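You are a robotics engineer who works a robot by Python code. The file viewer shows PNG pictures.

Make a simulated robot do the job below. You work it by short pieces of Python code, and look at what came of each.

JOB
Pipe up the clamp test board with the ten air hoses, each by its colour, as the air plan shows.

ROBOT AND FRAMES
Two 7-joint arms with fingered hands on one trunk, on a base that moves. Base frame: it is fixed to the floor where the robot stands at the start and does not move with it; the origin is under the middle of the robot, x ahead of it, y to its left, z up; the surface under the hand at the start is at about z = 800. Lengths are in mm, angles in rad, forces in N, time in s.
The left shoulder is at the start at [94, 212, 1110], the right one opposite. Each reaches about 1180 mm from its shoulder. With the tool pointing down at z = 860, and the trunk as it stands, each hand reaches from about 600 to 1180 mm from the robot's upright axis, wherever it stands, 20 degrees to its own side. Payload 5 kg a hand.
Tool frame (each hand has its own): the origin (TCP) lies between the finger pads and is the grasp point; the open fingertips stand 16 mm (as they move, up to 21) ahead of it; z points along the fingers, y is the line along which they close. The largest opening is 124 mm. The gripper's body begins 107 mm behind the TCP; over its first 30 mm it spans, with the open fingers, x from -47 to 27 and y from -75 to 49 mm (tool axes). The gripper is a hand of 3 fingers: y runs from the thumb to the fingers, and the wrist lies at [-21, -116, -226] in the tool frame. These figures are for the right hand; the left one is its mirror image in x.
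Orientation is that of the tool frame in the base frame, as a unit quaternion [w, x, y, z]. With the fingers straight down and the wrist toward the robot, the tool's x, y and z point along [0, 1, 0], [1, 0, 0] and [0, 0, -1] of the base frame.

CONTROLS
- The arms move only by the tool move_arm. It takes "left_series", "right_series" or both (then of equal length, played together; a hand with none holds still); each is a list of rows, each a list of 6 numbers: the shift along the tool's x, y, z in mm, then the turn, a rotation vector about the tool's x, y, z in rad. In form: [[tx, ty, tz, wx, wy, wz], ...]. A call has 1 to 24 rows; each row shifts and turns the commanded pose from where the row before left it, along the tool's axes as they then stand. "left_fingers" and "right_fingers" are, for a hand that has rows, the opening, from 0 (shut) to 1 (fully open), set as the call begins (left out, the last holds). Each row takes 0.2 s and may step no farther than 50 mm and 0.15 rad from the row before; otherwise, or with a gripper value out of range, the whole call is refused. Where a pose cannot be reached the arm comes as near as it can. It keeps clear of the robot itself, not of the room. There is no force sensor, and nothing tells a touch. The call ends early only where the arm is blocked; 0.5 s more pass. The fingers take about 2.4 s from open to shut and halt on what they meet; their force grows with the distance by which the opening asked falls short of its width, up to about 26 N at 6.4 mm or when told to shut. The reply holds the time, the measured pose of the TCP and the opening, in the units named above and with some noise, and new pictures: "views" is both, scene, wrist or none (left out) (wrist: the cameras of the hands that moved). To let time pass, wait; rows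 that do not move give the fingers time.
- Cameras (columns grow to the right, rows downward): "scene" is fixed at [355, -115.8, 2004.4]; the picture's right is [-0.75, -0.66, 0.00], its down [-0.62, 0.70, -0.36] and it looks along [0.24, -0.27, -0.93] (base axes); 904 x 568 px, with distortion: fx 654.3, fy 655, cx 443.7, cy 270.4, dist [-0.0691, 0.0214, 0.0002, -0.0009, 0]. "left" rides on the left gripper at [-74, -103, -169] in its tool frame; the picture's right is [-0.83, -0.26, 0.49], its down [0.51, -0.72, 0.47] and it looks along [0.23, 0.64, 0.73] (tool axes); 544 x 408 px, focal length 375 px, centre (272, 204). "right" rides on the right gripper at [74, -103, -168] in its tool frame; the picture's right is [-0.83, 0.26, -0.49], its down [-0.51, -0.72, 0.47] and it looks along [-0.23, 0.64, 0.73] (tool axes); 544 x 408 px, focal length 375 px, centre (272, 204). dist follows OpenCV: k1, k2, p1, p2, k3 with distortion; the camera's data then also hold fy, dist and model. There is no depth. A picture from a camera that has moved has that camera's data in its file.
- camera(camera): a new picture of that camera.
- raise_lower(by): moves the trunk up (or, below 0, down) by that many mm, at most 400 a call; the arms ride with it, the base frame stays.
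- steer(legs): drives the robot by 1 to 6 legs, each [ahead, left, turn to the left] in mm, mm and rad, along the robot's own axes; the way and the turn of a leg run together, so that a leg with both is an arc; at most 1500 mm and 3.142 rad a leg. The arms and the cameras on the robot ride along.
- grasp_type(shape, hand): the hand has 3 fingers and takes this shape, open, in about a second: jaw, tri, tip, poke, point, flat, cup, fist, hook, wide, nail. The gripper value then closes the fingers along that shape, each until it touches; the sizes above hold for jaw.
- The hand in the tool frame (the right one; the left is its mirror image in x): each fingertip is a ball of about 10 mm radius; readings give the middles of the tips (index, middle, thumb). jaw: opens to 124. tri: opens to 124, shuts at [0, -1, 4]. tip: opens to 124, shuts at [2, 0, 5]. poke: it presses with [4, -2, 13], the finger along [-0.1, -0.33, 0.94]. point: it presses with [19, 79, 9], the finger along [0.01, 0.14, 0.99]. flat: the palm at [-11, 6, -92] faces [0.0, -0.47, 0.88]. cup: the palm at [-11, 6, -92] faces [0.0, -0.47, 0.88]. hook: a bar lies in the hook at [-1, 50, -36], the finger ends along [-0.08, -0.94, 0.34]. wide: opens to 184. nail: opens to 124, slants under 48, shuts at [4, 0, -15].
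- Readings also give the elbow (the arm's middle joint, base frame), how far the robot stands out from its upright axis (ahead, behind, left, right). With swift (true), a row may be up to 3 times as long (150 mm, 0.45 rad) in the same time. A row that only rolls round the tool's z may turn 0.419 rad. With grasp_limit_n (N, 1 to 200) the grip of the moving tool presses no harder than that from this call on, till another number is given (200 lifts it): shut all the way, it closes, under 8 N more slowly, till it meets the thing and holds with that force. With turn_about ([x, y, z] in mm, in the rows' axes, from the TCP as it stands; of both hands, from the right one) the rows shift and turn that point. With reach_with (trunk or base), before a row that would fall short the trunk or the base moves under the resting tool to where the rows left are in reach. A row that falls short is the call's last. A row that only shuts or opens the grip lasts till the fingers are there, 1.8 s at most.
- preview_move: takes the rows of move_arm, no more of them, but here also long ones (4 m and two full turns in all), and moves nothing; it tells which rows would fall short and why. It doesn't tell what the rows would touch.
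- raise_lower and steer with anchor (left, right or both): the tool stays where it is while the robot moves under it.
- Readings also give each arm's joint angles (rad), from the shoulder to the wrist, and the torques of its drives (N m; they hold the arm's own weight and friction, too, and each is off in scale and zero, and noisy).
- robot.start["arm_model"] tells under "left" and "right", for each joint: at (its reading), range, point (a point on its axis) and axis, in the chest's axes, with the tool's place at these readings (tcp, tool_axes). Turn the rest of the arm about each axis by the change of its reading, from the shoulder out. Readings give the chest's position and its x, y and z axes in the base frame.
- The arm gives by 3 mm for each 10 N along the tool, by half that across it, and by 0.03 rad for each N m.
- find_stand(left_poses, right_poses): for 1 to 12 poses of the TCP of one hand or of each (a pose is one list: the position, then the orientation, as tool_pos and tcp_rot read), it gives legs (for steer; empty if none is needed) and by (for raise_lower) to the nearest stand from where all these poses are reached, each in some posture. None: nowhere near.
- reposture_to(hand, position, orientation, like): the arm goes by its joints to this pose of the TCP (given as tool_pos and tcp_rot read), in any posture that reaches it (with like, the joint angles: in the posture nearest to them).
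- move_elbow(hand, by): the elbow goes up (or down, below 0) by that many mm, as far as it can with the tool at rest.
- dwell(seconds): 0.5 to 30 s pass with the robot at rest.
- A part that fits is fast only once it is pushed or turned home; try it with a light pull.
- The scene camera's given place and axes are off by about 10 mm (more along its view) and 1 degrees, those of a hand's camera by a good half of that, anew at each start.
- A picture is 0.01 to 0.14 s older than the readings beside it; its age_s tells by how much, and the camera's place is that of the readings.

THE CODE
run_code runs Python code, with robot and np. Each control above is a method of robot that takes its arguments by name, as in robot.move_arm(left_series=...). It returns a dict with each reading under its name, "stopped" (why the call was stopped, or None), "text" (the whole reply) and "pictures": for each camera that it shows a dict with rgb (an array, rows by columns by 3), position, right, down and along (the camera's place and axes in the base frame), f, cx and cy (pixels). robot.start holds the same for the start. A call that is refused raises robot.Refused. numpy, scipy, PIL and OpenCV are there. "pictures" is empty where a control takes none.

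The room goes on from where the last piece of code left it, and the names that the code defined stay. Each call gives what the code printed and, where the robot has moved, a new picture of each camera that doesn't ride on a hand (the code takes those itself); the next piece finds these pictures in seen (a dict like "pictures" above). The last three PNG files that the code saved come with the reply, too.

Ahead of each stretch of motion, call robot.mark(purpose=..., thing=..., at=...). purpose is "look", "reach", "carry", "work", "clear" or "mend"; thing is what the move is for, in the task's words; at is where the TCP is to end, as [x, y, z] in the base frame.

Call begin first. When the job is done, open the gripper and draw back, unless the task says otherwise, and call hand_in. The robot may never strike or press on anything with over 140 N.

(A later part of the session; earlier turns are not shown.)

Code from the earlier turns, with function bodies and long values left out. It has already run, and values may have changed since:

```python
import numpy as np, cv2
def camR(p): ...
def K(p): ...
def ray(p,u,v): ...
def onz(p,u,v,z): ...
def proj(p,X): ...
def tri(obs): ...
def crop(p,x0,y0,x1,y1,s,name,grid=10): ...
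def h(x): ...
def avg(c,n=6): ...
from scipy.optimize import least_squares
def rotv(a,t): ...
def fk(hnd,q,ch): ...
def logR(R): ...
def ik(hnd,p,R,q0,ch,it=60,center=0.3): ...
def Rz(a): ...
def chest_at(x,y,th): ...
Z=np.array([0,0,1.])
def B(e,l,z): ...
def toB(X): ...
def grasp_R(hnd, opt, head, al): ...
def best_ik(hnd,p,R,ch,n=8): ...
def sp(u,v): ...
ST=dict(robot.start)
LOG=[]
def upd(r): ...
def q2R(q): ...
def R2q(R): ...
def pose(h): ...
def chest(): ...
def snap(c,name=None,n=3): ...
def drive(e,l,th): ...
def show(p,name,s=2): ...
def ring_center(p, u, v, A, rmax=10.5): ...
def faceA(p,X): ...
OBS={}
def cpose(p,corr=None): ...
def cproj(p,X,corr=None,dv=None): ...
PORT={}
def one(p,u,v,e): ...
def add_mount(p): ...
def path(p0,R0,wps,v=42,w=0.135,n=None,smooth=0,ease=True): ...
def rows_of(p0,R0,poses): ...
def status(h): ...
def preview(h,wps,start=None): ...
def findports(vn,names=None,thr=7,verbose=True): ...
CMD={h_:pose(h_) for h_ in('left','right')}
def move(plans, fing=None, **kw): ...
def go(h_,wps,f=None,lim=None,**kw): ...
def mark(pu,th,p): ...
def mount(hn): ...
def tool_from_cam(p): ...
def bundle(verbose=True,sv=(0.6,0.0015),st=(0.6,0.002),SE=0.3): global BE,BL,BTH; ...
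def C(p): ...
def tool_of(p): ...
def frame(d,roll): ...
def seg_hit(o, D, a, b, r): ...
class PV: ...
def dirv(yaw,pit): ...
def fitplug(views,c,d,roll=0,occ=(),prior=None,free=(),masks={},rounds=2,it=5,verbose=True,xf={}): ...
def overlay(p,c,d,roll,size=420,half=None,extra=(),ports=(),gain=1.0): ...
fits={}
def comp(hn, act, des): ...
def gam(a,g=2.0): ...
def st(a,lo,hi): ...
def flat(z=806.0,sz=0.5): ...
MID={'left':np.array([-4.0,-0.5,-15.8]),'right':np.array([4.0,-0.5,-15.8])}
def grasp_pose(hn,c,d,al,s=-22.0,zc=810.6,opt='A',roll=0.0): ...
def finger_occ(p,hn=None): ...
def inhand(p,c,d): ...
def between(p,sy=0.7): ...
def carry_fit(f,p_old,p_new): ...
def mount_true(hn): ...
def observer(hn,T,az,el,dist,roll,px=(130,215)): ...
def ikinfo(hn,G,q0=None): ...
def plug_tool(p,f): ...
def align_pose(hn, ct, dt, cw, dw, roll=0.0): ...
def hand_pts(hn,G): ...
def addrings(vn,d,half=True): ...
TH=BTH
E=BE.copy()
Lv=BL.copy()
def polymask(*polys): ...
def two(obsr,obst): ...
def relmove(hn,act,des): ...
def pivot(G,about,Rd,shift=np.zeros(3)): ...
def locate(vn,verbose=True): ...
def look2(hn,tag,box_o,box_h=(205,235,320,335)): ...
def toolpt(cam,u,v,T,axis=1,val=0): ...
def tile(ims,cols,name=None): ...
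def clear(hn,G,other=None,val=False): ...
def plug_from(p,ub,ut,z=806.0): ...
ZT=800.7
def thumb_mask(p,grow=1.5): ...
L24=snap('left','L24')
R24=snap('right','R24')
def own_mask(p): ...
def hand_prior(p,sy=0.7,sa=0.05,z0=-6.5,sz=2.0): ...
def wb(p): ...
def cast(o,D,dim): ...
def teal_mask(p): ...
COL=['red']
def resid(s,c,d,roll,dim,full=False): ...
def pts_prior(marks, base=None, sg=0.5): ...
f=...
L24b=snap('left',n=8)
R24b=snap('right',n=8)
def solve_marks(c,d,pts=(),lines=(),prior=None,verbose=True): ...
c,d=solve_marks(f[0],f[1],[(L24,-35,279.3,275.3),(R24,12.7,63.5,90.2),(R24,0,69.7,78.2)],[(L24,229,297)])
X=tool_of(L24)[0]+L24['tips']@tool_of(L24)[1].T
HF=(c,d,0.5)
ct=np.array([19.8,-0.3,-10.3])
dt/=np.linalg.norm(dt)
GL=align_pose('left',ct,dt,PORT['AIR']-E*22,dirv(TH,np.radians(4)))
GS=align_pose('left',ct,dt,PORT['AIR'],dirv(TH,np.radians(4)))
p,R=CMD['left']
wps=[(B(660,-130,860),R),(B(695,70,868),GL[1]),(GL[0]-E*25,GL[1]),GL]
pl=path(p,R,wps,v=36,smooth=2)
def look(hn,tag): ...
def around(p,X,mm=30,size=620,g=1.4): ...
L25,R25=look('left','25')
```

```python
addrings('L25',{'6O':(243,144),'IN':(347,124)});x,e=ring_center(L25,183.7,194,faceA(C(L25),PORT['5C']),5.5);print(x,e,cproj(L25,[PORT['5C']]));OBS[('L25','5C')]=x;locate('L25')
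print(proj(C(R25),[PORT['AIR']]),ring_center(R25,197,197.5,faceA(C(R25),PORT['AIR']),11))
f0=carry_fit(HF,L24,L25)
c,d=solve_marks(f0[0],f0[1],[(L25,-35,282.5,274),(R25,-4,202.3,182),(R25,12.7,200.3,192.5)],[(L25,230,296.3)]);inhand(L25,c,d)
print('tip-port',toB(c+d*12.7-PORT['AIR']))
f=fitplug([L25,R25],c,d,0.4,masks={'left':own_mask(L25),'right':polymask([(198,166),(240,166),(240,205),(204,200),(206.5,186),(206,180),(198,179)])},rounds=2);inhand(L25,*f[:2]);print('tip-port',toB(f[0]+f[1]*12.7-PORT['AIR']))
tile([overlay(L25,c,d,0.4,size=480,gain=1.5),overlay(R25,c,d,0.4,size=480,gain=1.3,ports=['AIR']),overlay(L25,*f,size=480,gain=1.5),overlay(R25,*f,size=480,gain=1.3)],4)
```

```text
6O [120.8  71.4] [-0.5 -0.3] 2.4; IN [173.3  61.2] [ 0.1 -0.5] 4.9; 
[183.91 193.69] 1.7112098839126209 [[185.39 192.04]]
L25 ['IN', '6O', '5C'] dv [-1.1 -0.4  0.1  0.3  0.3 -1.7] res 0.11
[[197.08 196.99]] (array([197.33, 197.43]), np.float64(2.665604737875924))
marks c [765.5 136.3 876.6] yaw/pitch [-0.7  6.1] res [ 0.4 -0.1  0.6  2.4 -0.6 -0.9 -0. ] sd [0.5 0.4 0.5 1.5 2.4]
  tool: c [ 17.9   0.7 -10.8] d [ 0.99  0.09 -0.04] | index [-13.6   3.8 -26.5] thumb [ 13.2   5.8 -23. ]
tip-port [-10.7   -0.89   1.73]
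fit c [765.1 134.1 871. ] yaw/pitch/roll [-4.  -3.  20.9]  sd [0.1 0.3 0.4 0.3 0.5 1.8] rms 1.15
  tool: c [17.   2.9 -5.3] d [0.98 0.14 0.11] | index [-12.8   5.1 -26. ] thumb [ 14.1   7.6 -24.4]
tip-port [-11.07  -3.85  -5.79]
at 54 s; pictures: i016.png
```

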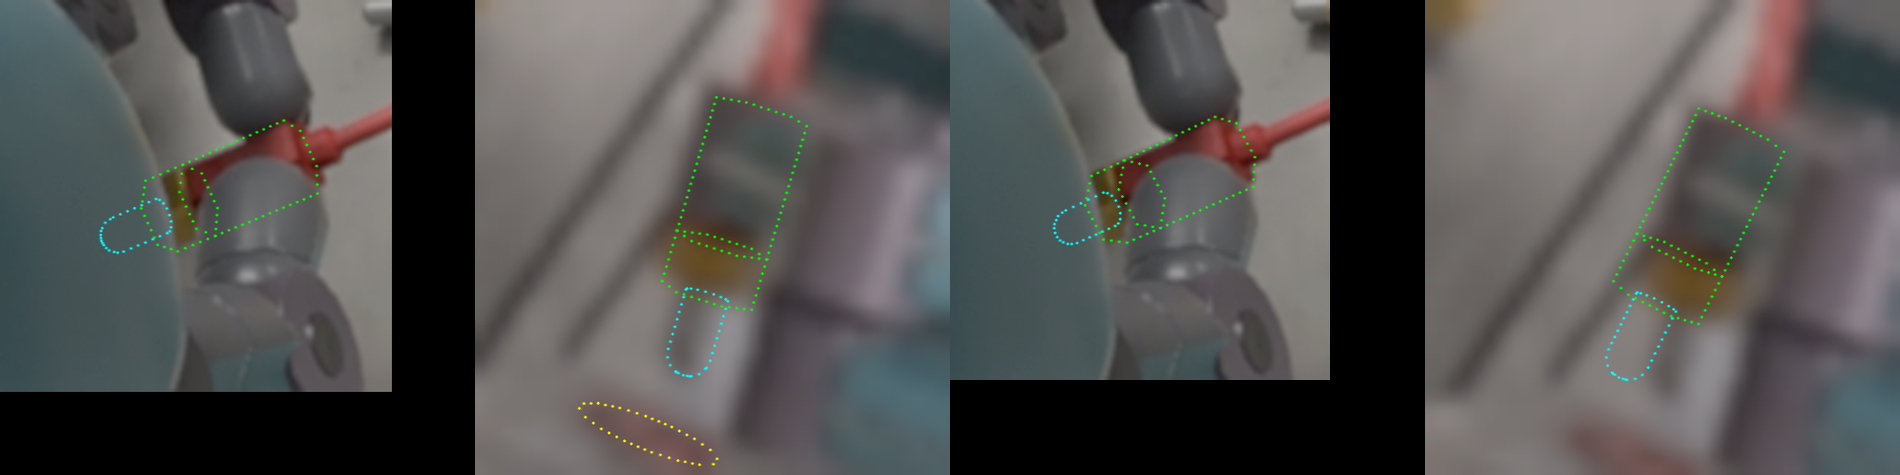

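```python
HF=(c,d,0.4);p,R=CMD['left'];mark('work','red hose plug into AIR',p+E*23)
sh=Lv*0.8-Z*1.4
move({'left':[(p+sh+E*a,R) for a in(3,6.5,9,11.5,14,16,18)]});print(ST['left_joint torques'],LOG[-2]['left_joint torques'])
L26,R26=look('left','26')
tile([gam(crop(L26,205,245,300,325,9,None,5),1.6),around(R26,PORT['AIR']-E*20,45,800)],2);print(proj(C(L26),[PORT['AIR']]))
```

```text
left t 55.7 B [763.8 135.9 863.7] open 4.2 tips [-6.0, 12.6, -13.6] [-4.6, -13.6, -15.2] q [2.115, 0.99, -1.511, 1.332, 2.122, -1.276, -1.274] elb [ 335.  362. 1094.]
   err [-2.  -0.1  0.4] [  8.  -4. -10.]
[41.71, 5.41, 22.92, -1.71, 0.42, 2.05, -0.38] [37.72, 4.73, 19.84, 1.02, 1.18, 0.04, 0.02]
L26 ['6C', '6O', 'IN'] dv [-0.1 -0.3 -0.   0.2 -0.3  0.4] res 0.1
R26 ['5C', '5O', '6C', '6O', 'IN', '1C', '1O', '2C', '2O', '3C', '3O', '4O'] dv [-0.4  0.5  0.6 -0.3 -0.5  0.5] res 0.11
[[214.25 305.67]]
at 56 s; pictures: scene, i017.png
```

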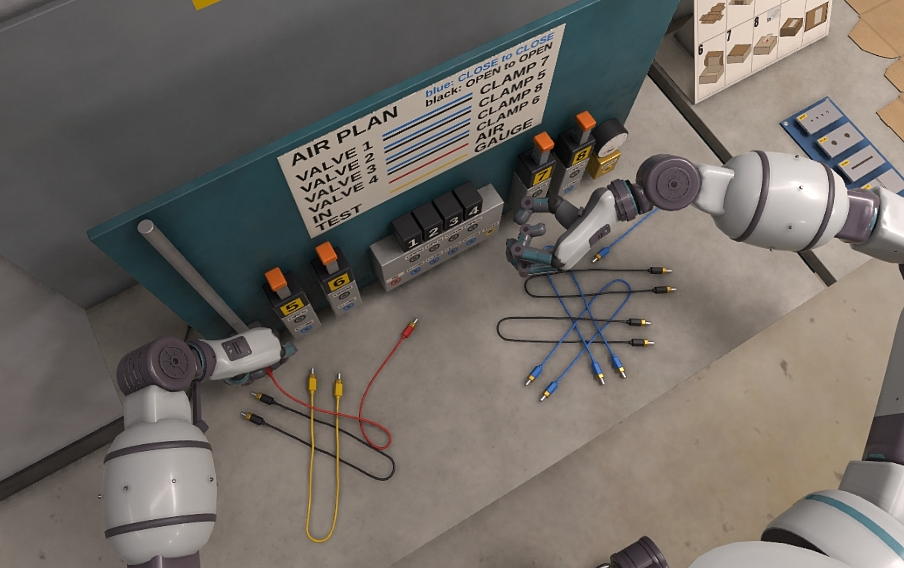

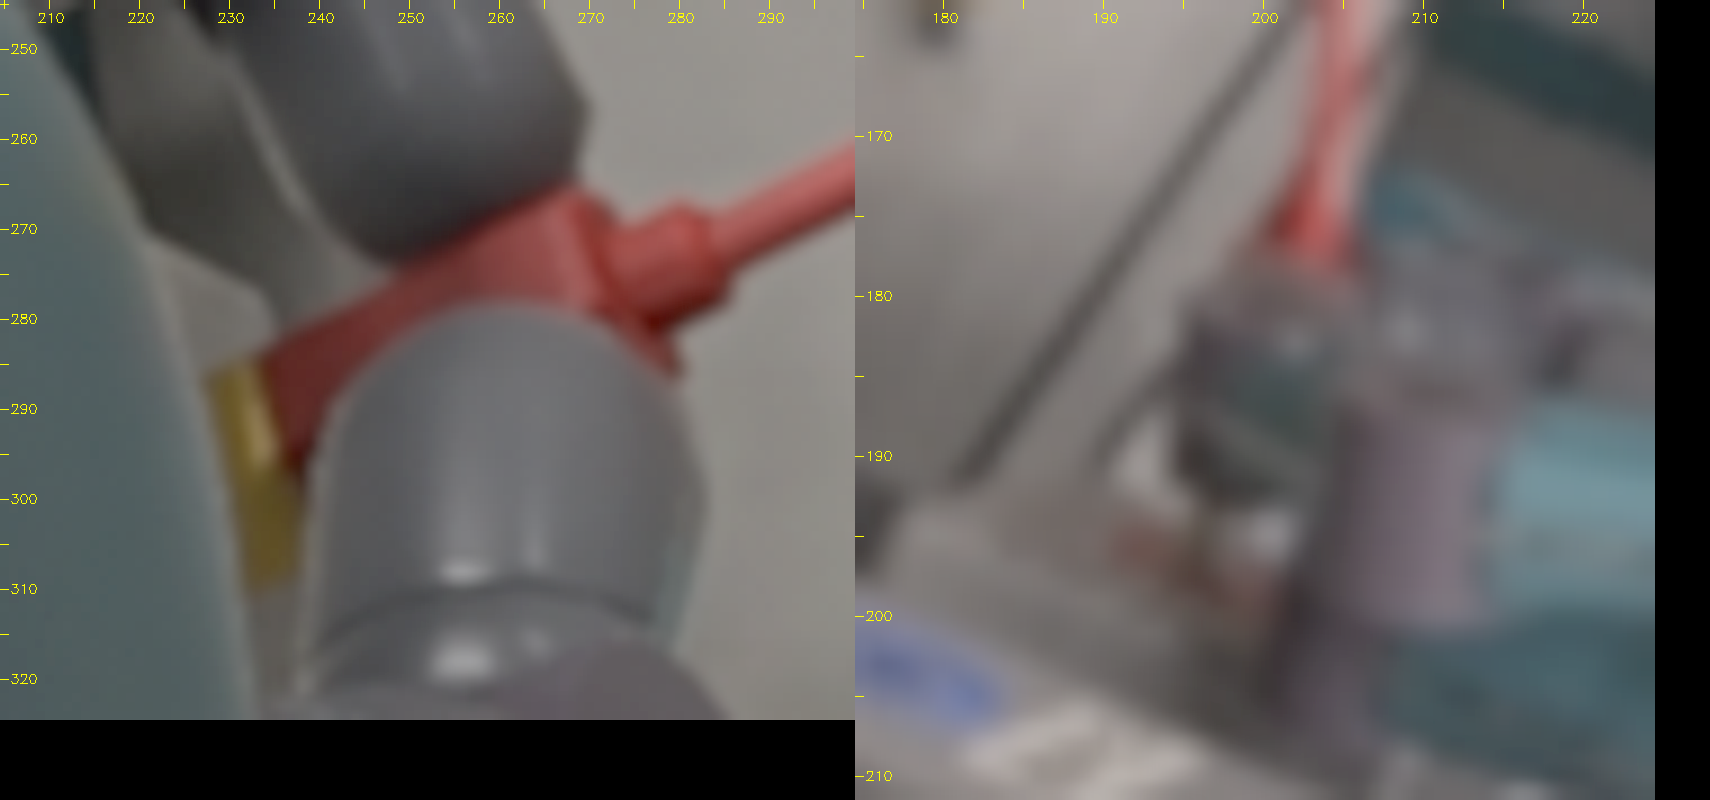

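```python
for l in LOG[-4:]: print(l['time'],l['left_fingertips'],l['left_joint torques'])
f0=carry_fit(HF,L25,L26);print(toB(f0[0]-PORT['AIR']),clear('left',tool_of(L26)))
S6=snap('scene','S6')
X,r_=hand_pts('left',tool_of(L26));print(toB(X[5:10]).round())
tile([gam(crop(L26,140,150,330,408,4,None),1.8),gam(crop(S6,215,305,315,395,8,None),1.3),gam(crop(R26,170,150,280,250,8,None),1.3)],3)
```

```text
49.2 [[-5.6, 14.5, -16.0], [13.1, -4.1, -58.6], [-3.3, -16.6, -17.2]] [40.23, 4.34, 19.53, 2.47, 0.82, 0.02, -0.25]
51.0 [[-5.8, 12.8, -13.3], [12.5, -2.3, -70.1], [-2.4, -14.7, -16.8]] [40.31, 3.14, 20.88, 1.76, 1.46, 0.21, -0.19]
53.9 [[-9.8, 12.0, -13.5], [13.1, -3.6, -70.8], [-4.1, -14.4, -15.6]] [37.72, 4.73, 19.84, 1.02, 1.18, 0.04, 0.02]
55.7 [[-6.0, 12.6, -13.6], [13.1, -3.6, -70.8], [-4.6, -13.6, -15.2]] [41.71, 5.41, 22.92, -1.71, 0.42, 2.05, -0.38]
[-8.09 -1.   -0.18] board 2.0(#6,box3) table 69(#0)
[[780.  99. 897.]
 [777. 128. 900.]
 [778.  96. 930.]
 [775.  96. 963.]
 [782. 109. 977.]]
at 56 s; pictures: i018.png
```

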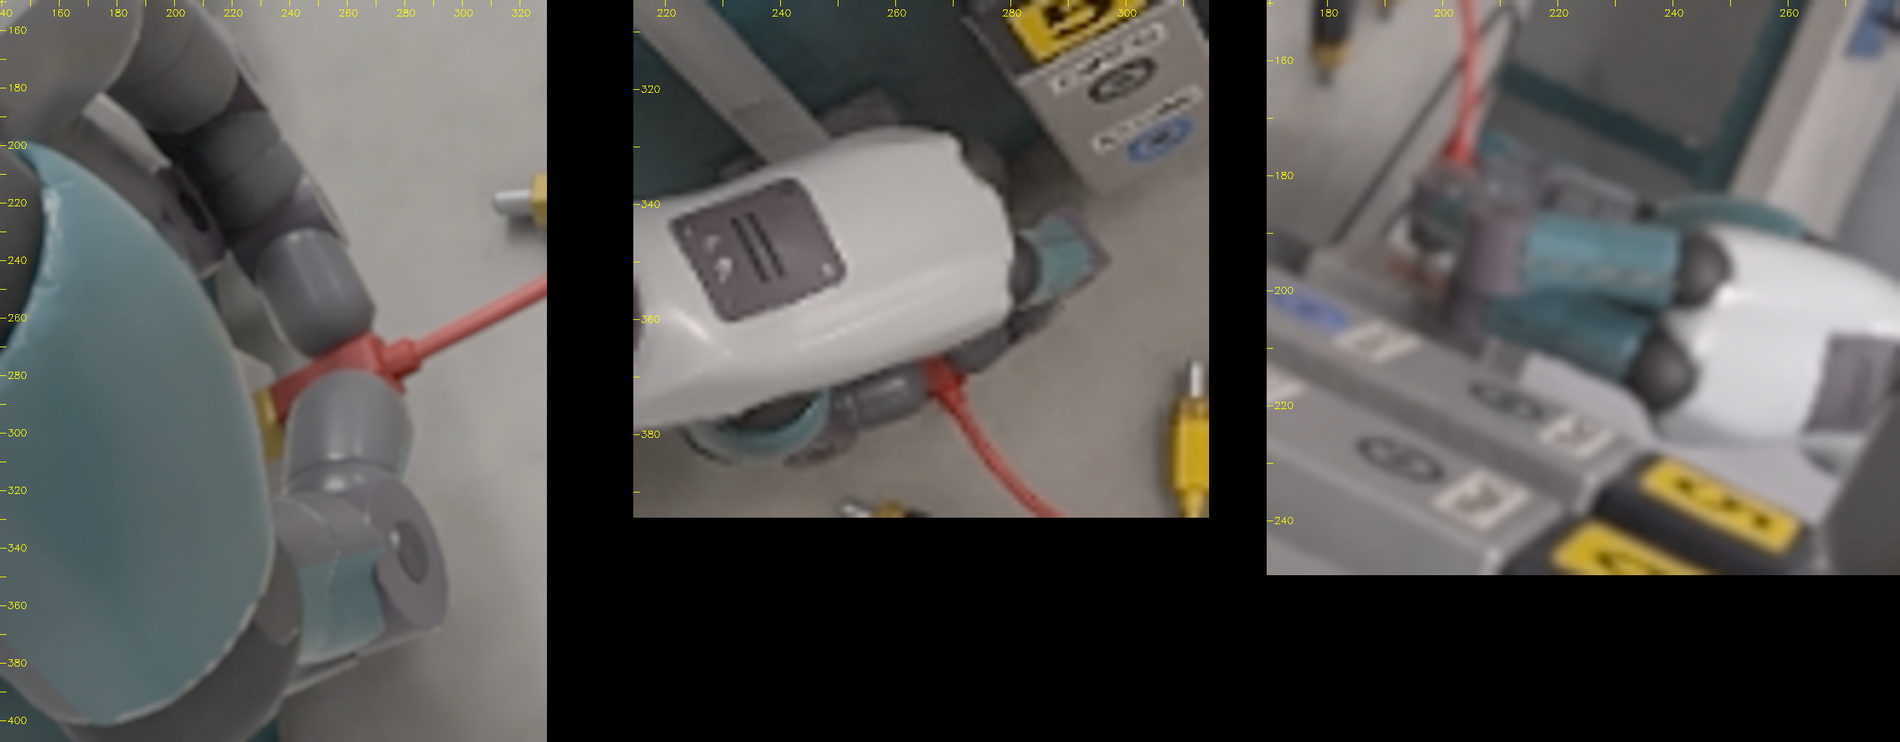

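```python
def wrench(hn,l1,l0,at=None):
    q=np.array(l1[hn+'_joint angles']);pp,RR,pts,axs=fk(hn,q,chest());P_=pp+RR@np.array([0,0,-10.]) if at is None else at
    dtau=np.array(l1[hn+'_joint torques'])-np.array(l0[hn+'_joint torques']);sg=np.array([1.5,1.5,1.2,1.0,.25,.25,.08])
    Jv=np.cross(axs,P_-pts)/1000
    F,*_=np.linalg.lstsq(Jv/sg[:,None],dtau/sg,rcond=None);r=(Jv@F-dtau)/sg
    W,*_=np.linalg.lstsq(np.c_[Jv,axs]/sg[:,None],dtau/sg,rcond=None)
    print('hand pushes with',toB(F).round(1),'res',r.round(1),'| full',toB(W[:3]).round(1),toB(W[3:]).round(2))
wrench('left',LOG[-1],LOG[-2])
```

```text
hand pushes with [9.  2.4 2.8] res [ 0.1 -0.2 -0.1 -0.2 -0.2  0.2  0.7] | full [7.6 2.4 2.8] [-0.06 -0.27  0.07]
at 56 s; pictures: none, as the robot has not moved
```

```python
FREE=LOG[-2];p,R=CMD['left'];sh=-Lv*0.7-Z*0.7
move({'left':[(p+sh+E*a,R) for a in(1,3,5)]});wrench('left',LOG[-1],FREE);print(ST['left_fingertips'])
L27,R27=look('left','27');print(toB(carry_fit(HF,L25,L27)[0]-PORT['AIR']))
tile([gam(crop(L27,205,245,300,325,9,None,5),1.6),around(R27,PORT['AIR']-E*20,45,800)],2);print(proj(C(L27),[PORT['AIR']]))
```

```text
left t 56.7 B [766.1 136.1 863.5] open 4.0 tips [-6.0, 12.6, -13.6] [-4.6, -13.6, -15.2] q [2.11, 0.984, -1.508, 1.325, 2.121, -1.276, -1.288] elb [ 332.  364. 1089.]
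   err [-4.6  0.9  0.9] [  8. -14. -16.]
hand pushes with [19.7  0.7  1.8] res [ 1.1 -0.  -0.1  2.3  0.6 -1.7 -4.5] | full [27.   2.7  0.1] [-0.56  1.42 -0.27]
[[-6.0, 12.6, -13.6], [13.1, -3.6, -70.8], [-4.6, -13.6, -15.2]]
L27 ['6C', 'IN'] dv [-0.6 -0.5 -0.   0.7  0.5 -1.3] res 0.14
R27 ['5C', '6C', '6O', 'IN', '1C', '1O', '2C', '2O', '3C', '3O'] dv [-0.4  0.4  1.   0.6 -1.1  0.7] res 0.28
[-6.26 -1.3  -0.55]
[[216.56 304.78]]
at 57 s; pictures: scene, i019.png
```

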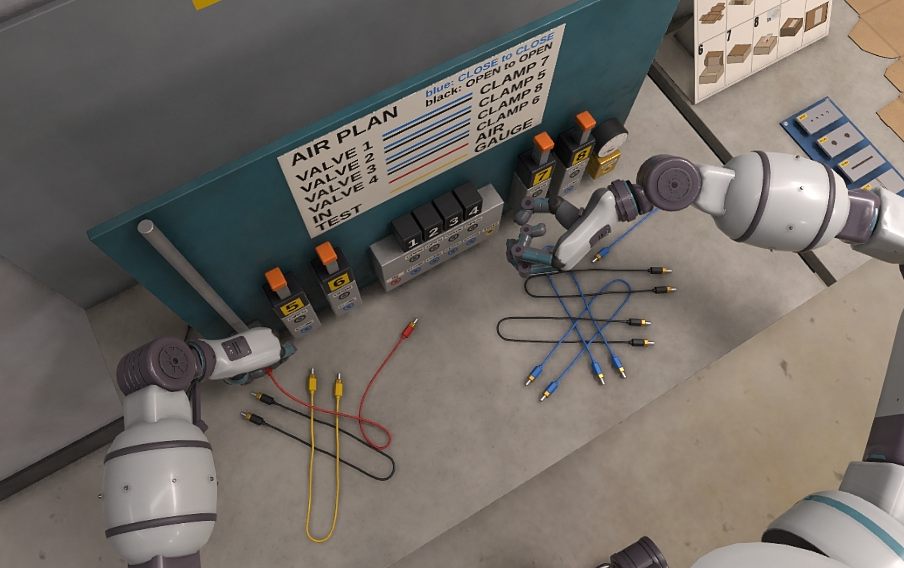

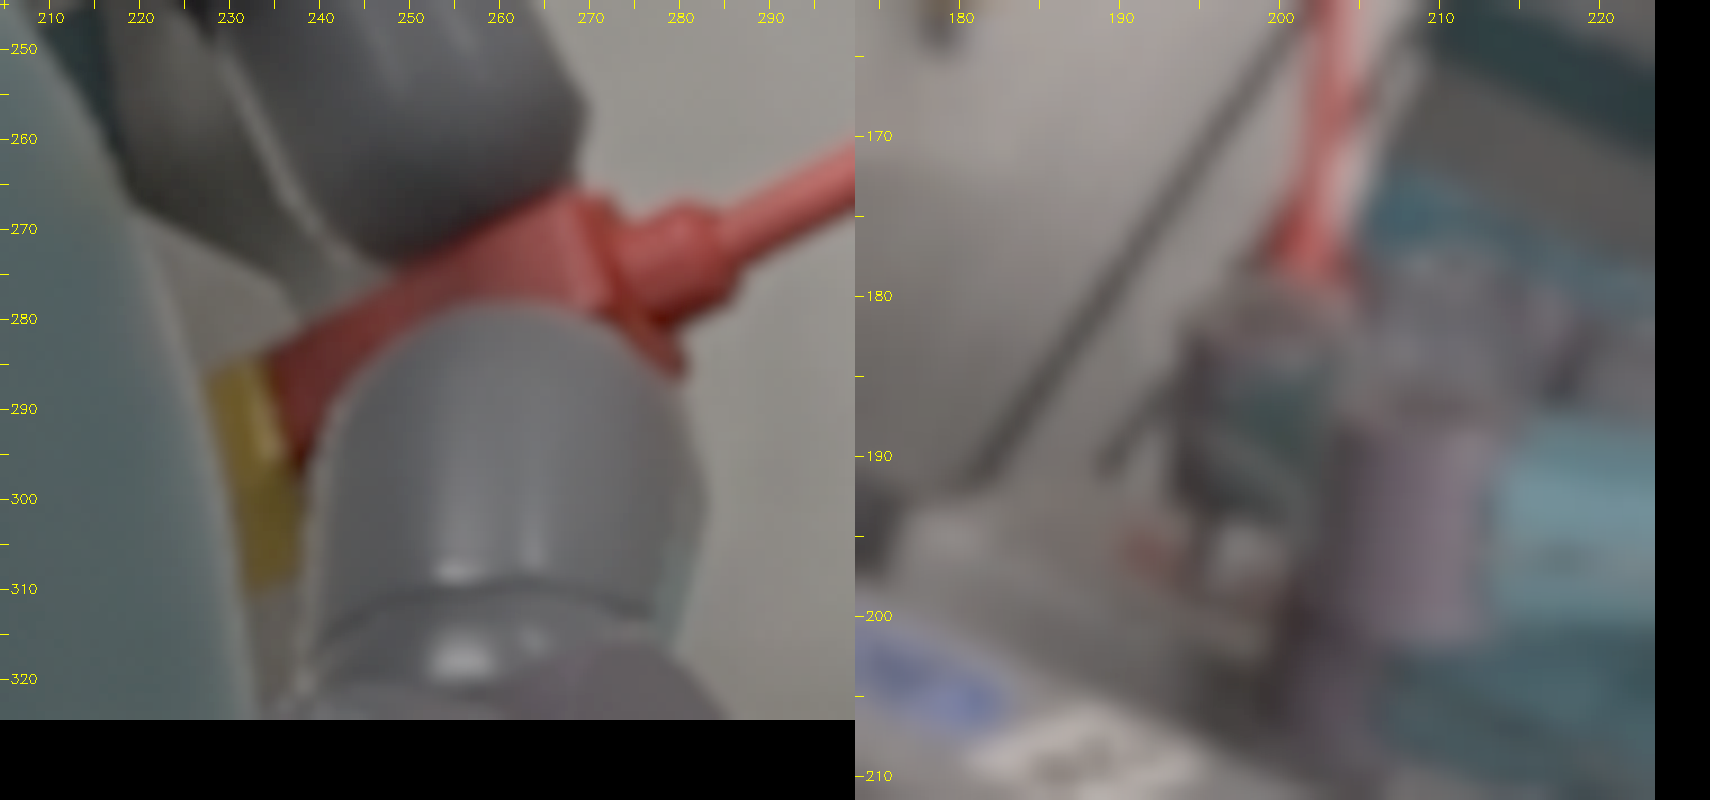

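```python
def push_pose(hn,port,s,al,up=1.5,opt='A',roll=0.0):
    R=rotv(E,roll)@grasp_R(hn,opt,TH,np.radians(al));return PORT[port]+E*s+Z*up-R@MID[hn],R
p,R=CMD['left'];act=tool_of(L25);off=act[0]-(p-E*23-Lv*0.1+Z*2.1)   # free-air offset between command and actual at L25
print('offset',toB(off))
des=push_pose('left','AIR',-6.7-40,30);print(clear('left',des),clear('left',push_pose('left','AIR',-33,30)))
g=(des[0]-off,des[1]);p1=p-E*4.5
pl=[(p1,R),(p1,R),(p1,R)]+path(p1,R,[g],v=6,w=0.12)
move({'left':pl},{'left':0.15},grasp_limit_n=20);wrench('left',LOG[-1],FREE)
L28,R28=look('left','28')
tile([gam(crop(L28,205,235,305,335,8,None,5),1.6),around(R28,PORT['AIR']-E*20,45,800)],2);print(proj(C(L28),[PORT['AIR']]))
```

```text
offset [ 0.57  0.61 -0.08]
board 28.8(#5,box3) table 66(#0) board 16.1(#6,box3) table 66(#0)
left t 58.8 B [754.1 137.5 867. ] open 18.3 tips [-5.1, 18.6, -14.1] [-2.1, -21.3, -16.2] q [2.054, 1.201, -1.484, 1.669, 2.002, -0.867, -1.47] elb [ 250.  417. 1088.]
   err [1.2 1.6 0.9] [ 6. -6.  1.]
hand pushes with [ 5.  -0.3 -2.6] res [ 3.9 -1.5 -2.7 -0.4 -1.1  0.1  1.8] | full [-0.8  1.9 -4.1] [-1.05 -1.34  0.05]
L28 ['IN', '1C', '1O', '2C', '2O', '3C', '3O', '4C'] dv [ 0.4 -0.   0.   0.9 -0.3  1.3] res 0.16
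R28 ['5C', '5O', '6C', '6O', 'IN', '1C', '1O', '2C', '2O', '3C', '3O', '4O'] dv [ 0.3  0.3  0.1 -0.8 -0.7 -0.2] res 0.09
[[224.28 322.59]]
at 59 s; pictures: scene, i020.png
```

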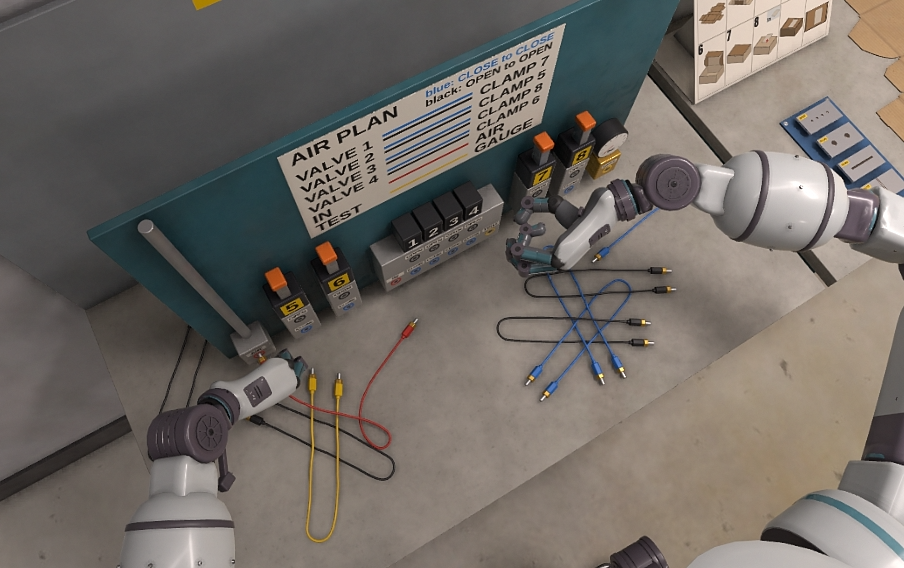

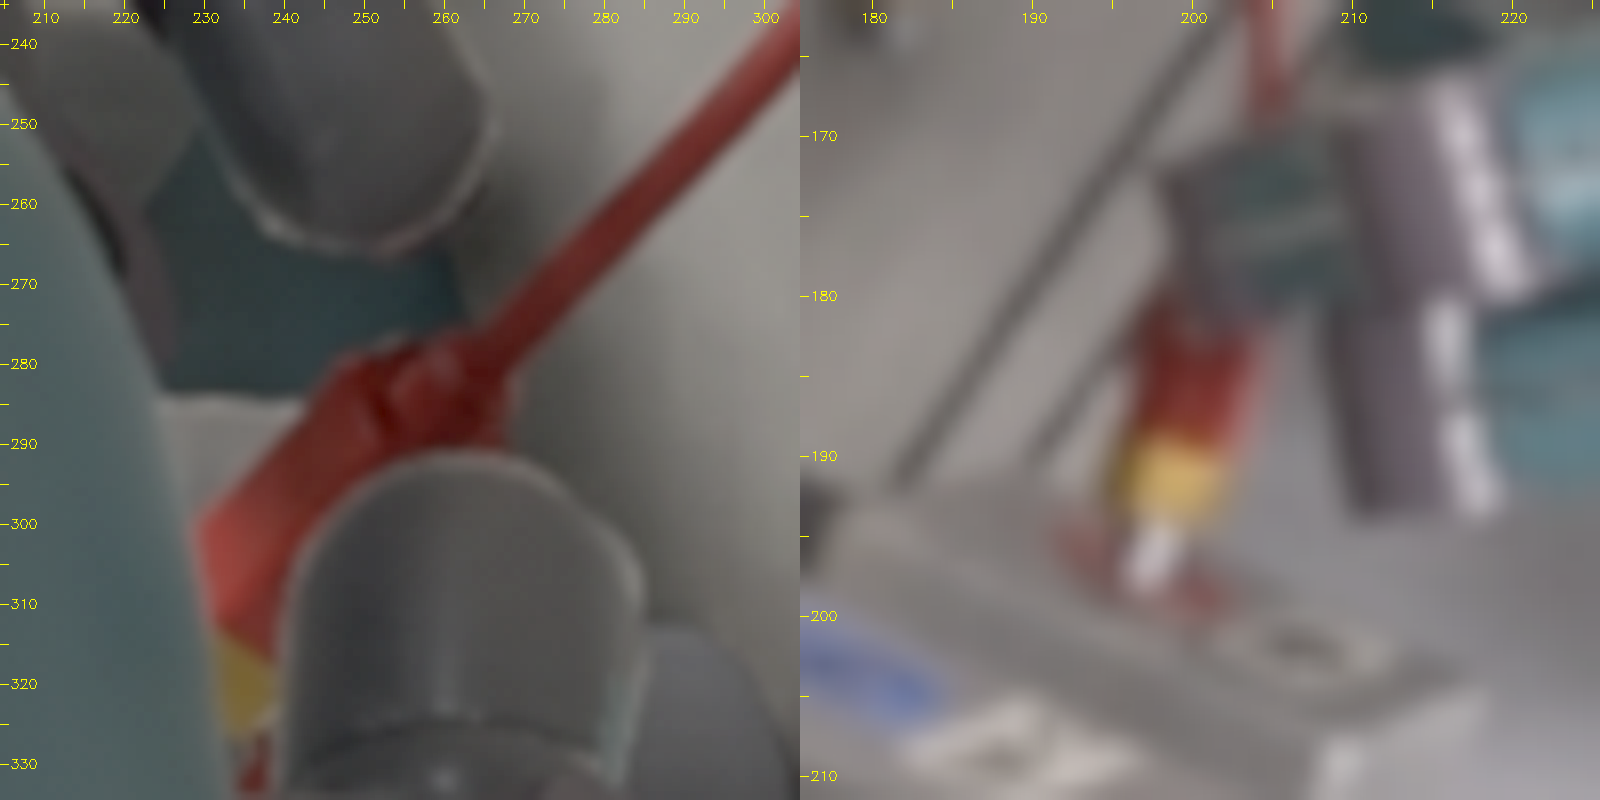

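```python
def inport(port,sig=0.3):
    def f(c,d,ro):
        q=c+d*((PORT[port]-c)@E/(d@E))-PORT[port];return [q@Lv/sig,q[2]/sig]
    return f
c,d=solve_marks(PORT['AIR']-E*7,E,[(L28,-35,264.5,281.5),(R28,-4,199,191.7)],[(L28,240,303)],prior=inport('AIR',0.5));inhand(L28,c,d);print(toB(c-PORT['AIR']))
tile([overlay(L28,c,d,0.4,size=480,gain=1.5),overlay(R28,c,d,0.4,size=480,gain=1.3,ports=['AIR'])],2)
```

```text
marks c [781.6 135.9 876.1] yaw/pitch [1.  8.3] res [-0.9 -0.8 -0.7 -0.4 -2.2 -2.   1.9] sd [0.8 0.5 0.3 1.3 1.5]
  tool: c [27.9  0.9  7. ] d [ 0.93 -0.01  0.38] | index [-17.2   7.  -38.8] thumb [ 22.7  10.3 -36.3]
[-7.24 -1.12 -0.08]
at 59 s; pictures: i021.png
```

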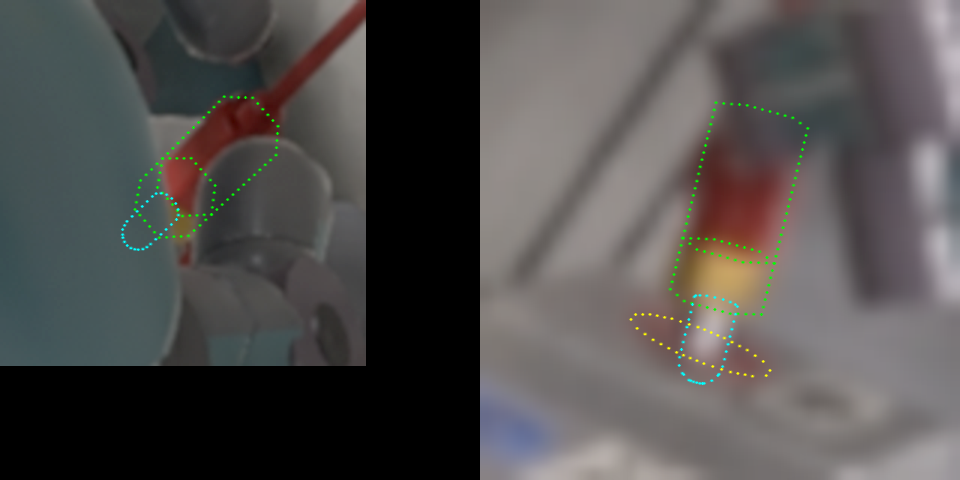

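```python
p,R=CMD['left'];mark('work','red hose plug into AIR',p+E*11)
q=p-Z*5.5-Lv*1.5-E*1
move({'left':[(q,R)]*4},{'left':0.02},grasp_limit_n=20);FREE=LOG[-1]
L29=snap('left','L29')
move({'left':[(q+E*2+Z*1.5,R),(q+E*4+Z*3,R),(q+E*6.5+Z*4,R),(q+E*9+Z*4.5,R),(q+E*11.5+Z*4.5,R)]});wrench('left',LOG[-1],FREE)
L30,R30=look('left','30')
tile([gam(crop(L29,215,245,295,335,7,None,5),1.6),gam(crop(L30,215,245,295,335,7,None,5),1.6),around(R30,PORT['AIR']-E*20,45,600)],3);print(proj(C(L30),[PORT['AIR']]))
```

```text
left t 60.0 B [752.4 135.5 860.9] open 3.9 tips [-5.4, 11.4, -15.6] [-3.3, -12.9, -17.4] q [2.044, 1.201, -1.482, 1.674, 2.0, -0.859, -1.47] elb [ 246.  419. 1086.]
   err [0.4 1.1 0.3] [ 5. -4.  4.]
left t 61.7 B [760.3 135.6 865.3] open 3.9 tips [-5.7, 11.3, -14.3] [-4.5, -12.3, -16.8] q [2.044, 1.183, -1.473, 1.646, 2.004, -0.874, -1.477] elb [ 254.  417. 1084.]
   err [-3.1  1.2  0.2] [ 6. -2.  2.]
hand pushes with [12.4 -2.2  1. ] res [-0.1  1.  -0.5  0.7  0.8 -0.2 -1.8] | full [17.2 -3.1  1.6] [ 0.46  1.   -0.14]
L30 ['IN', '1C', '1O', '2C', '2O'] dv [ 0.1 -0.8  0.5 -1.4 -0.3 -0.5] res 0.18
R30 ['5O', '6C', '1C'] dv [ 0.2  1.1  1.3  0.8 -2.3 -0.1] res 0.26
[[224.29 317.46]]
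at 62 s; pictures: scene, i022.png
```

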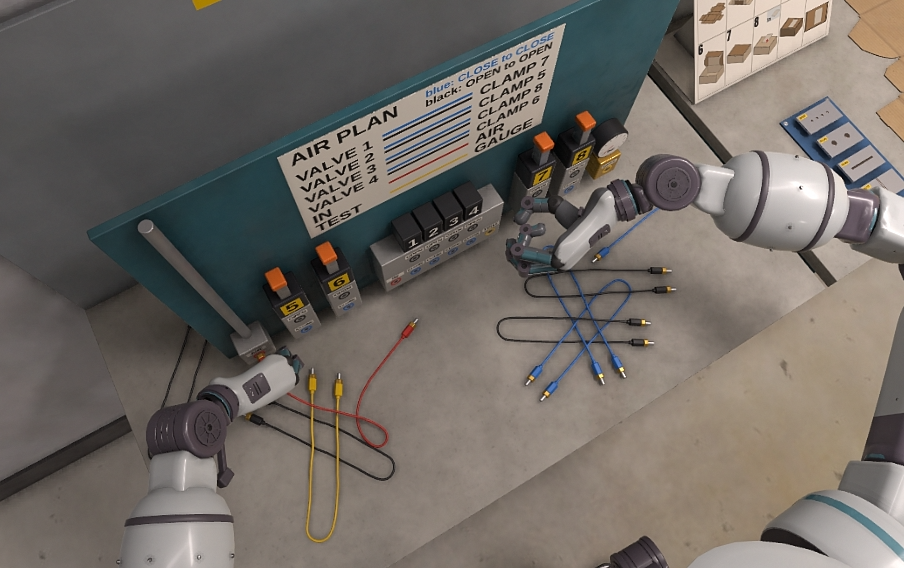

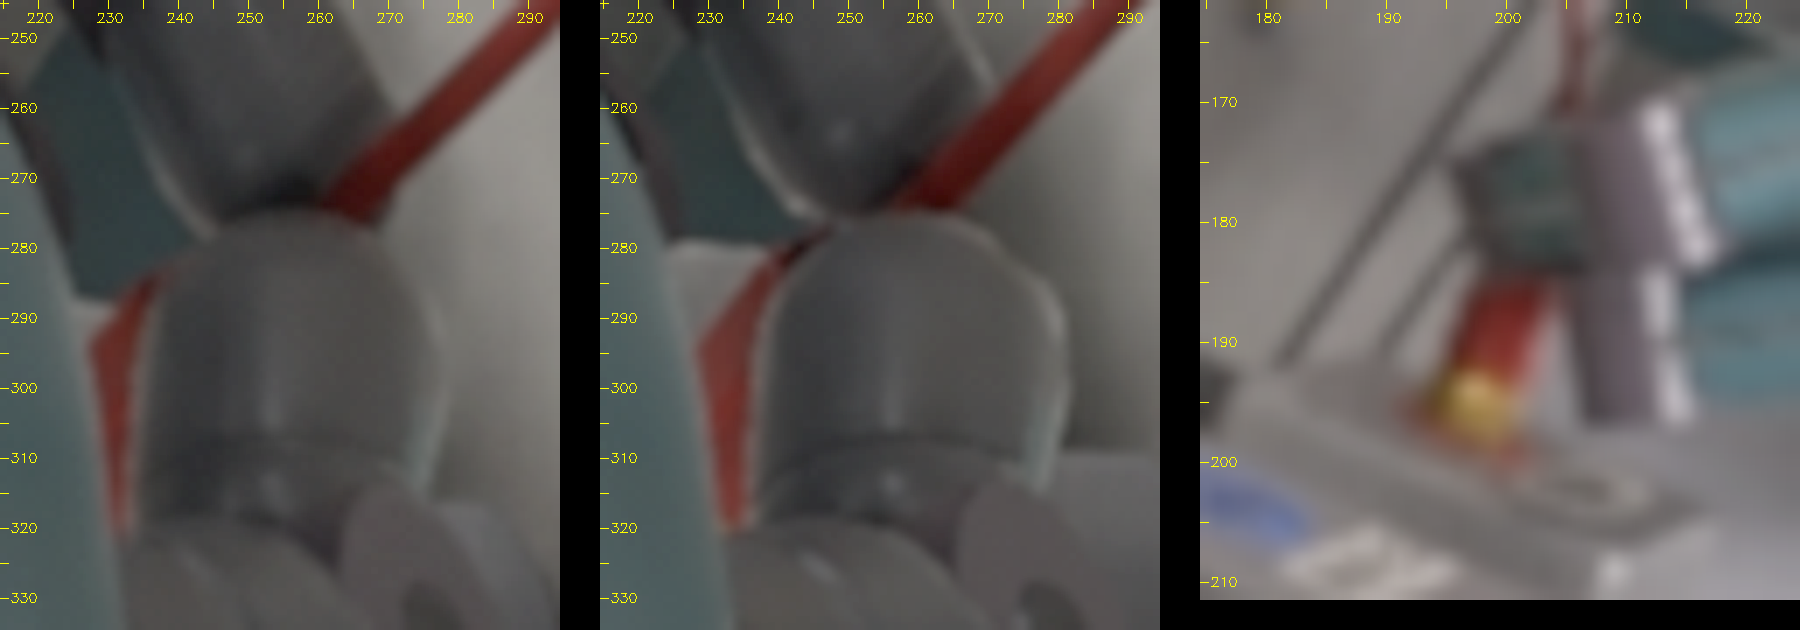

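```python
p,R=CMD['left']
move({'left':[(p+E*1.5,R),(p+E*3,R)]});wrench('left',LOG[-1],FREE)
R31=snap('right','R31');findports('R31',verbose=False);locate('R31',False);L31=snap('left','L31')
move({'left':[(p-E*1,R),(p-E*5,R),(p-E*8,R)]},{'left':0},grasp_limit_n=10);wrench('left',LOG[-1],FREE)
L32,R32=look('left','32');S7=snap('scene','S7')
tile([around(R31,PORT['AIR']-E*20,45,600),around(R32,PORT['AIR']-E*20,45,600),gam(crop(L32,215,245,295,335,7,None,5),1.6)],3)
```

```text
left t 62.6 B [760.5 137.1 865.7] open 3.0 tips [-5.7, 11.3, -14.3] [-4.5, -12.3, -16.8] q [2.044, 1.182, -1.471, 1.641, 2.004, -0.878, -1.477] elb [ 254.  414. 1085.]
   err [-6.   2.7  0.6] [ 5. -2.  4.]
hand pushes with [16.7 -3.4  0.7] res [ 0.2  0.2 -0.4 -0.   1.  -0.8 -2.1] | full [16.7 -4.6  0.8] [ 0.5  -0.07  0.56]
left t 63.7 B [758.3 135.6 866. ] open 0.2 tips [-6.4, 9.5, -13.3] [-1.5, -10.7, -15.8] q [2.04, 1.192, -1.466, 1.658, 1.998, -0.873, -1.47] elb [ 251.  414. 1083.]
   err [2.9 1.2 0.9] [ 3. -2.  3.]
hand pushes with [-6.3 -0.5  0.1] res [-0.5  1.1 -0.4  0.1  1.   0.2 -1. ] | full [-2.7 -2.2  1.3] [ 0.78  0.88 -0.01]
L32 ['IN', 'TEST', '1C', '1O', '2C'] dv [-0.  -0.7 -0.3  3.1 -0.3  1.8] res 0.3
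R32 ['5C', '5O', '6C', '6O', 'IN', '1C', '1O', '2C', '2O', '3C', '3O', '4O'] dv [-0.1 -0.   0.4  0.7 -0.3 -0.8] res 0.21
at 64 s; pictures: scene, i023.png
```

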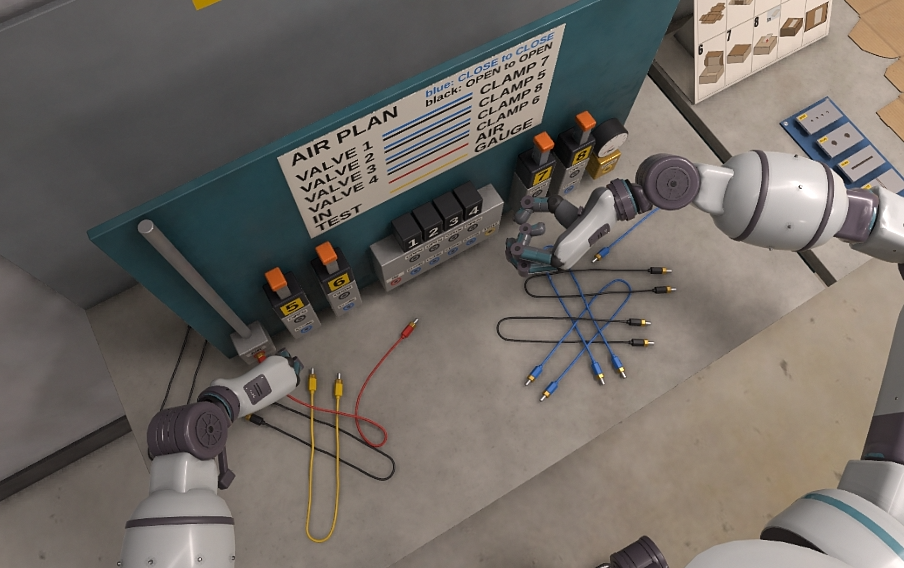

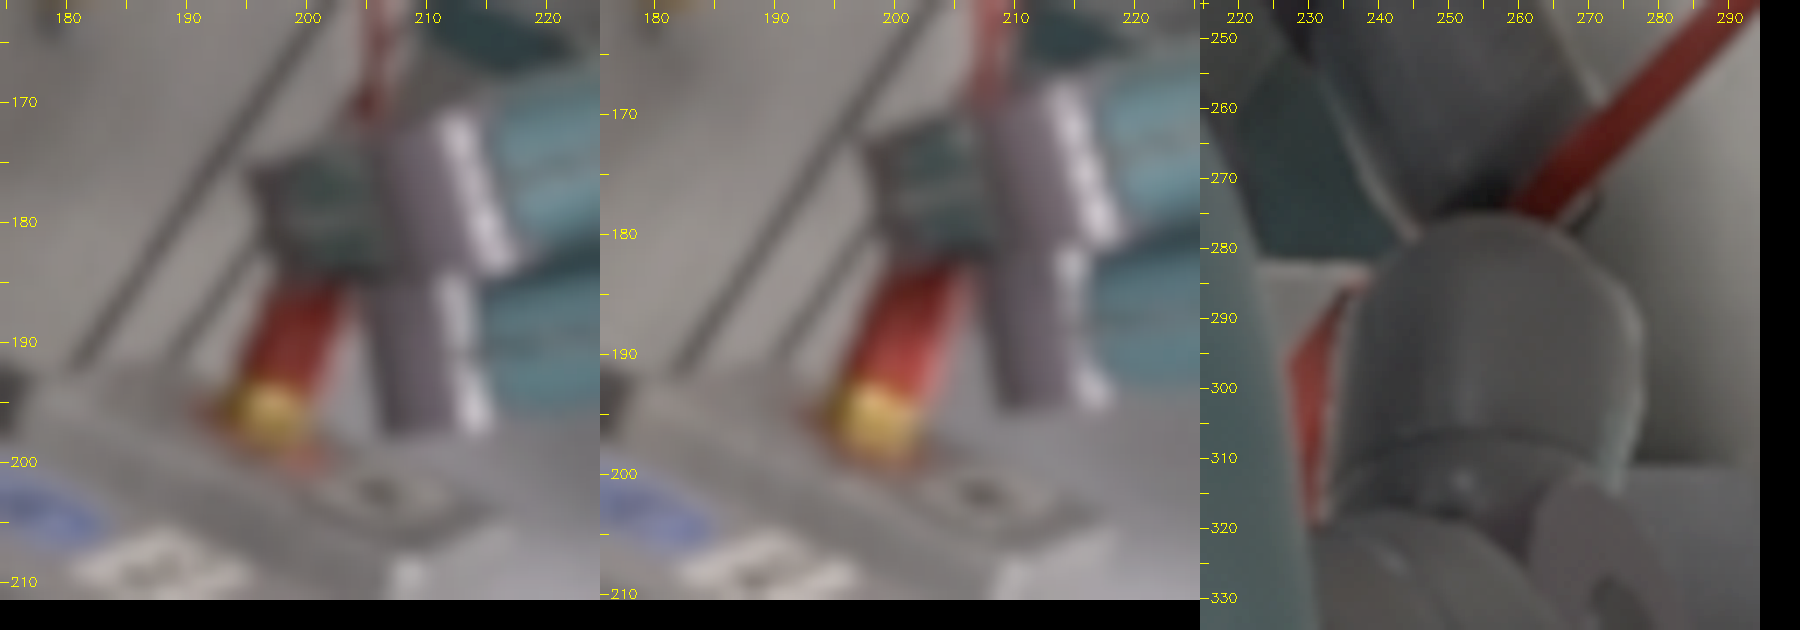

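```python
def ikb(hn,p,R,ch,branch,n=5):
    # best margin IK within a wrist branch (sign of joint 6), elbow up
    seeds=[[2.3,0.5,-1.8,1.8],[2.0,0.9,-1.4,1.6],[2.5,0.1,-2.1,1.5]];out=None
    for s4 in seeds:
        for j7 in(-2,0,2):
            q0=np.array(s4+([1.5,-1.5,j7] if branch<0 else[-1.6,1.5,j7]))
            q,err,mg,pts=ik(hn,p,R,q0,ch,it=45)
            if err<2 and q[5]*branch>0 and pts[3][2]>930 and (out is None or mg>out[0]): out=(mg,q,pts)
    return out
ch=chest();np.set_printoptions(precision=2)
for dz,de in((0,0),(0,-100),(150,-40),(150,-120),(260,-80),(260,0)):
    c2=(ch[0]+Z*dz+E*de,ch[1]@rotv([0,1,0],-dz/263*0.5));o=[]
    for k in('5O','6C','IN','2C','2O','4C','4O','TEST'):
        r1=ikb('left',PORT[k]-E*20-Z*10,grasp_R('left','B',TH,np.radians(6)),c2,1);r2=ikb('left',PORT[k]-E*20-Z*10,grasp_R('left','B',TH,np.radians(6)),c2,-1)
        o.append(f"{k}:{r1[0] if r1 else -1:.2f}/{r2[0] if r2 else -1:.2f}")
    print(dz,de,' '.join(o))
    if r1: print('   ',r1[1],toB(r1[2][3]).round())
```

```text
0 0 5O:0.17/0.11 6C:0.22/0.15 IN:0.22/0.17 2C:0.22/0.17 2O:0.18/0.15 4C:0.19/0.16 4O:0.16/0.14 TEST:0.18/0.14
    [ 2.41 -0.08 -1.99  1.16 -1.52  1.83 -0.4 ] [ 511.  -88. 1203.]
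0 -100 5O:0.23/0.17 6C:0.26/0.18 IN:0.24/0.17 2C:0.22/0.15 2O:0.18/0.13 4C:0.18/0.12 4O:0.14/0.10 TEST:0.16/0.11
    [ 2.27 -0.23 -1.91  0.65 -1.74  1.85 -0.74] [ 403. -157. 1139.]
150 -40 5O:0.34/0.23 6C:0.36/0.22 IN:0.34/0.21 2C:0.31/0.20 2O:0.29/0.21 4C:0.28/0.18 4O:0.25/0.18 TEST:0.25/0.17
    [ 1.85 -0.15 -1.97  0.9  -1.76  1.75 -0.48] [ 475. -120. 1228.]
150 -120 5O:0.38/0.28 6C:0.40/0.27 IN:0.36/0.25 2C:0.33/0.23 2O:0.29/0.21 4C:0.18/0.19 4O:0.22/0.19 TEST:-1.00/-1.00
260 -80 5O:0.45/0.30 6C:0.46/0.30 IN:0.42/0.27 2C:0.39/0.26 2O:0.35/0.23 4C:0.20/0.22 4O:0.26/0.22 TEST:0.03/0.02
    [ 1.36 -0.37 -1.86  0.28 -2.04  1.61 -0.77] [ 377. -222. 1232.]
260 0 5O:0.40/0.23 6C:0.42/0.21 IN:0.39/0.19 2C:0.36/0.18 2O:0.34/0.19 4C:0.33/0.17 4O:0.31/0.18 TEST:0.26/0.17
    [ 1.48 -0.15 -1.98  0.91 -1.87  1.7  -0.39] [ 504. -118. 1267.]
at 64 s; pictures: none, as the robot has not moved
```

```python
p,R=CMD['left'];mark('clear','red hose plug in AIR',p-E*25+Z*175)
move({'left':[(p+E*2,R),(p+E*2,R),(p-E*2+Z*8,R),(p-E*12+Z*22,R),(p-E*25+Z*30,R)]},{'left':0.18},grasp_limit_n=12)
r=upd(robot.raise_lower(by=150));print(r['text'])
for h_ in CMD: CMD[h_]=pose(h_)
S8=snap('scene','S8',n=5)
def scene_plug(Sv,ub,ut,col,verbose=True):
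    COL[0]=col;c,d=plug_from(Sv,ub,ut,ZT+6.1)
    return fitplug([Sv],c,d,0,prior=lambda c,d,ro:[(c[2]-ZT-6.1)/0.1,d[2]/0.01,ro/0.05],rounds=2,verbose=verbose)
f=scene_plug(S8,(408.5,331),(416.5,318.5),'red');fits['red1']=f
tile([overlay(S8,*f),around(S8,PORT['AIR'],45,420)],2)
```

```text
left t 65.2 B [731.5 134.9 895.8] open 22.4 tips [-4.7, 22.0, -15.0] [-3.3, -22.1, -16.6] q [2.061, 1.244, -1.438, 1.738, 1.979, -0.901, -1.41] elb [ 229.  428. 1093.]
   err [1.1 0.5 0.7] [ 5. -4.  4.]
time: 67.5
left_tool_pos: [738.8, -98.5, 1044.4]
left_tcp_rot: [0.041, 0.953, -0.152, 0.259]
left_opening: 22.4
left_shape: nail
left_fingertips: [[-4.7, 22.0, -15.0], [13.2, -4.3, -56.4], [-3.3, -22.1, -16.6]]
left_joint angles: [1.349, 1.047, -0.649, 1.66, 1.698, -1.21, -1.349]
left_joint torques: [32.09, 19.0, 19.9, 5.02, 0.88, 0.95, -0.1]
left_elbow: [345.9, 298.8, 1120.7]
right_tool_pos: [581.9, -522.2, 1202.1]
right_tcp_rot: [0.589, -0.197, 0.781, 0.064]
right_opening: 24.7
right_shape: nail
right_fingertips: [[4.5, 22.6, -14.6], [-12.9, -4.3, -57.3], [2.8, -23.4, -16.4]]
right_joint angles: [-1.037, 2.121, 1.567, 1.84, 2.557, -0.642, -2.491]
right_joint torques: [40.68, 5.35, 23.77, -3.22, 0.22, 0.66, -0.13]
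right_elbow: [26.0, -880.8, 1279.6]
trunk travel left (down, up): [-450.0, 113.0]
robot x, y, heading: [-119.7, -201.7, -0.313]
stands out: [798.0, 260.0, 706.0, 682.0]
chest position: [-70.9, -217.3, 1265.4]
chest axes: [[0.8563, -0.2778, -0.4355], [0.3085, 0.9512, -0.0001], [0.4143, -0.1342, 0.9002]]
fit c [ 721.2 -136.   806.8] yaw/pitch/roll [-68.8  -0.1   1.4]  sd [0.3 0.3 0.1 0.8 0.6 2.4] rms 0.64
at 68 s; pictures: scene, i024.png
```

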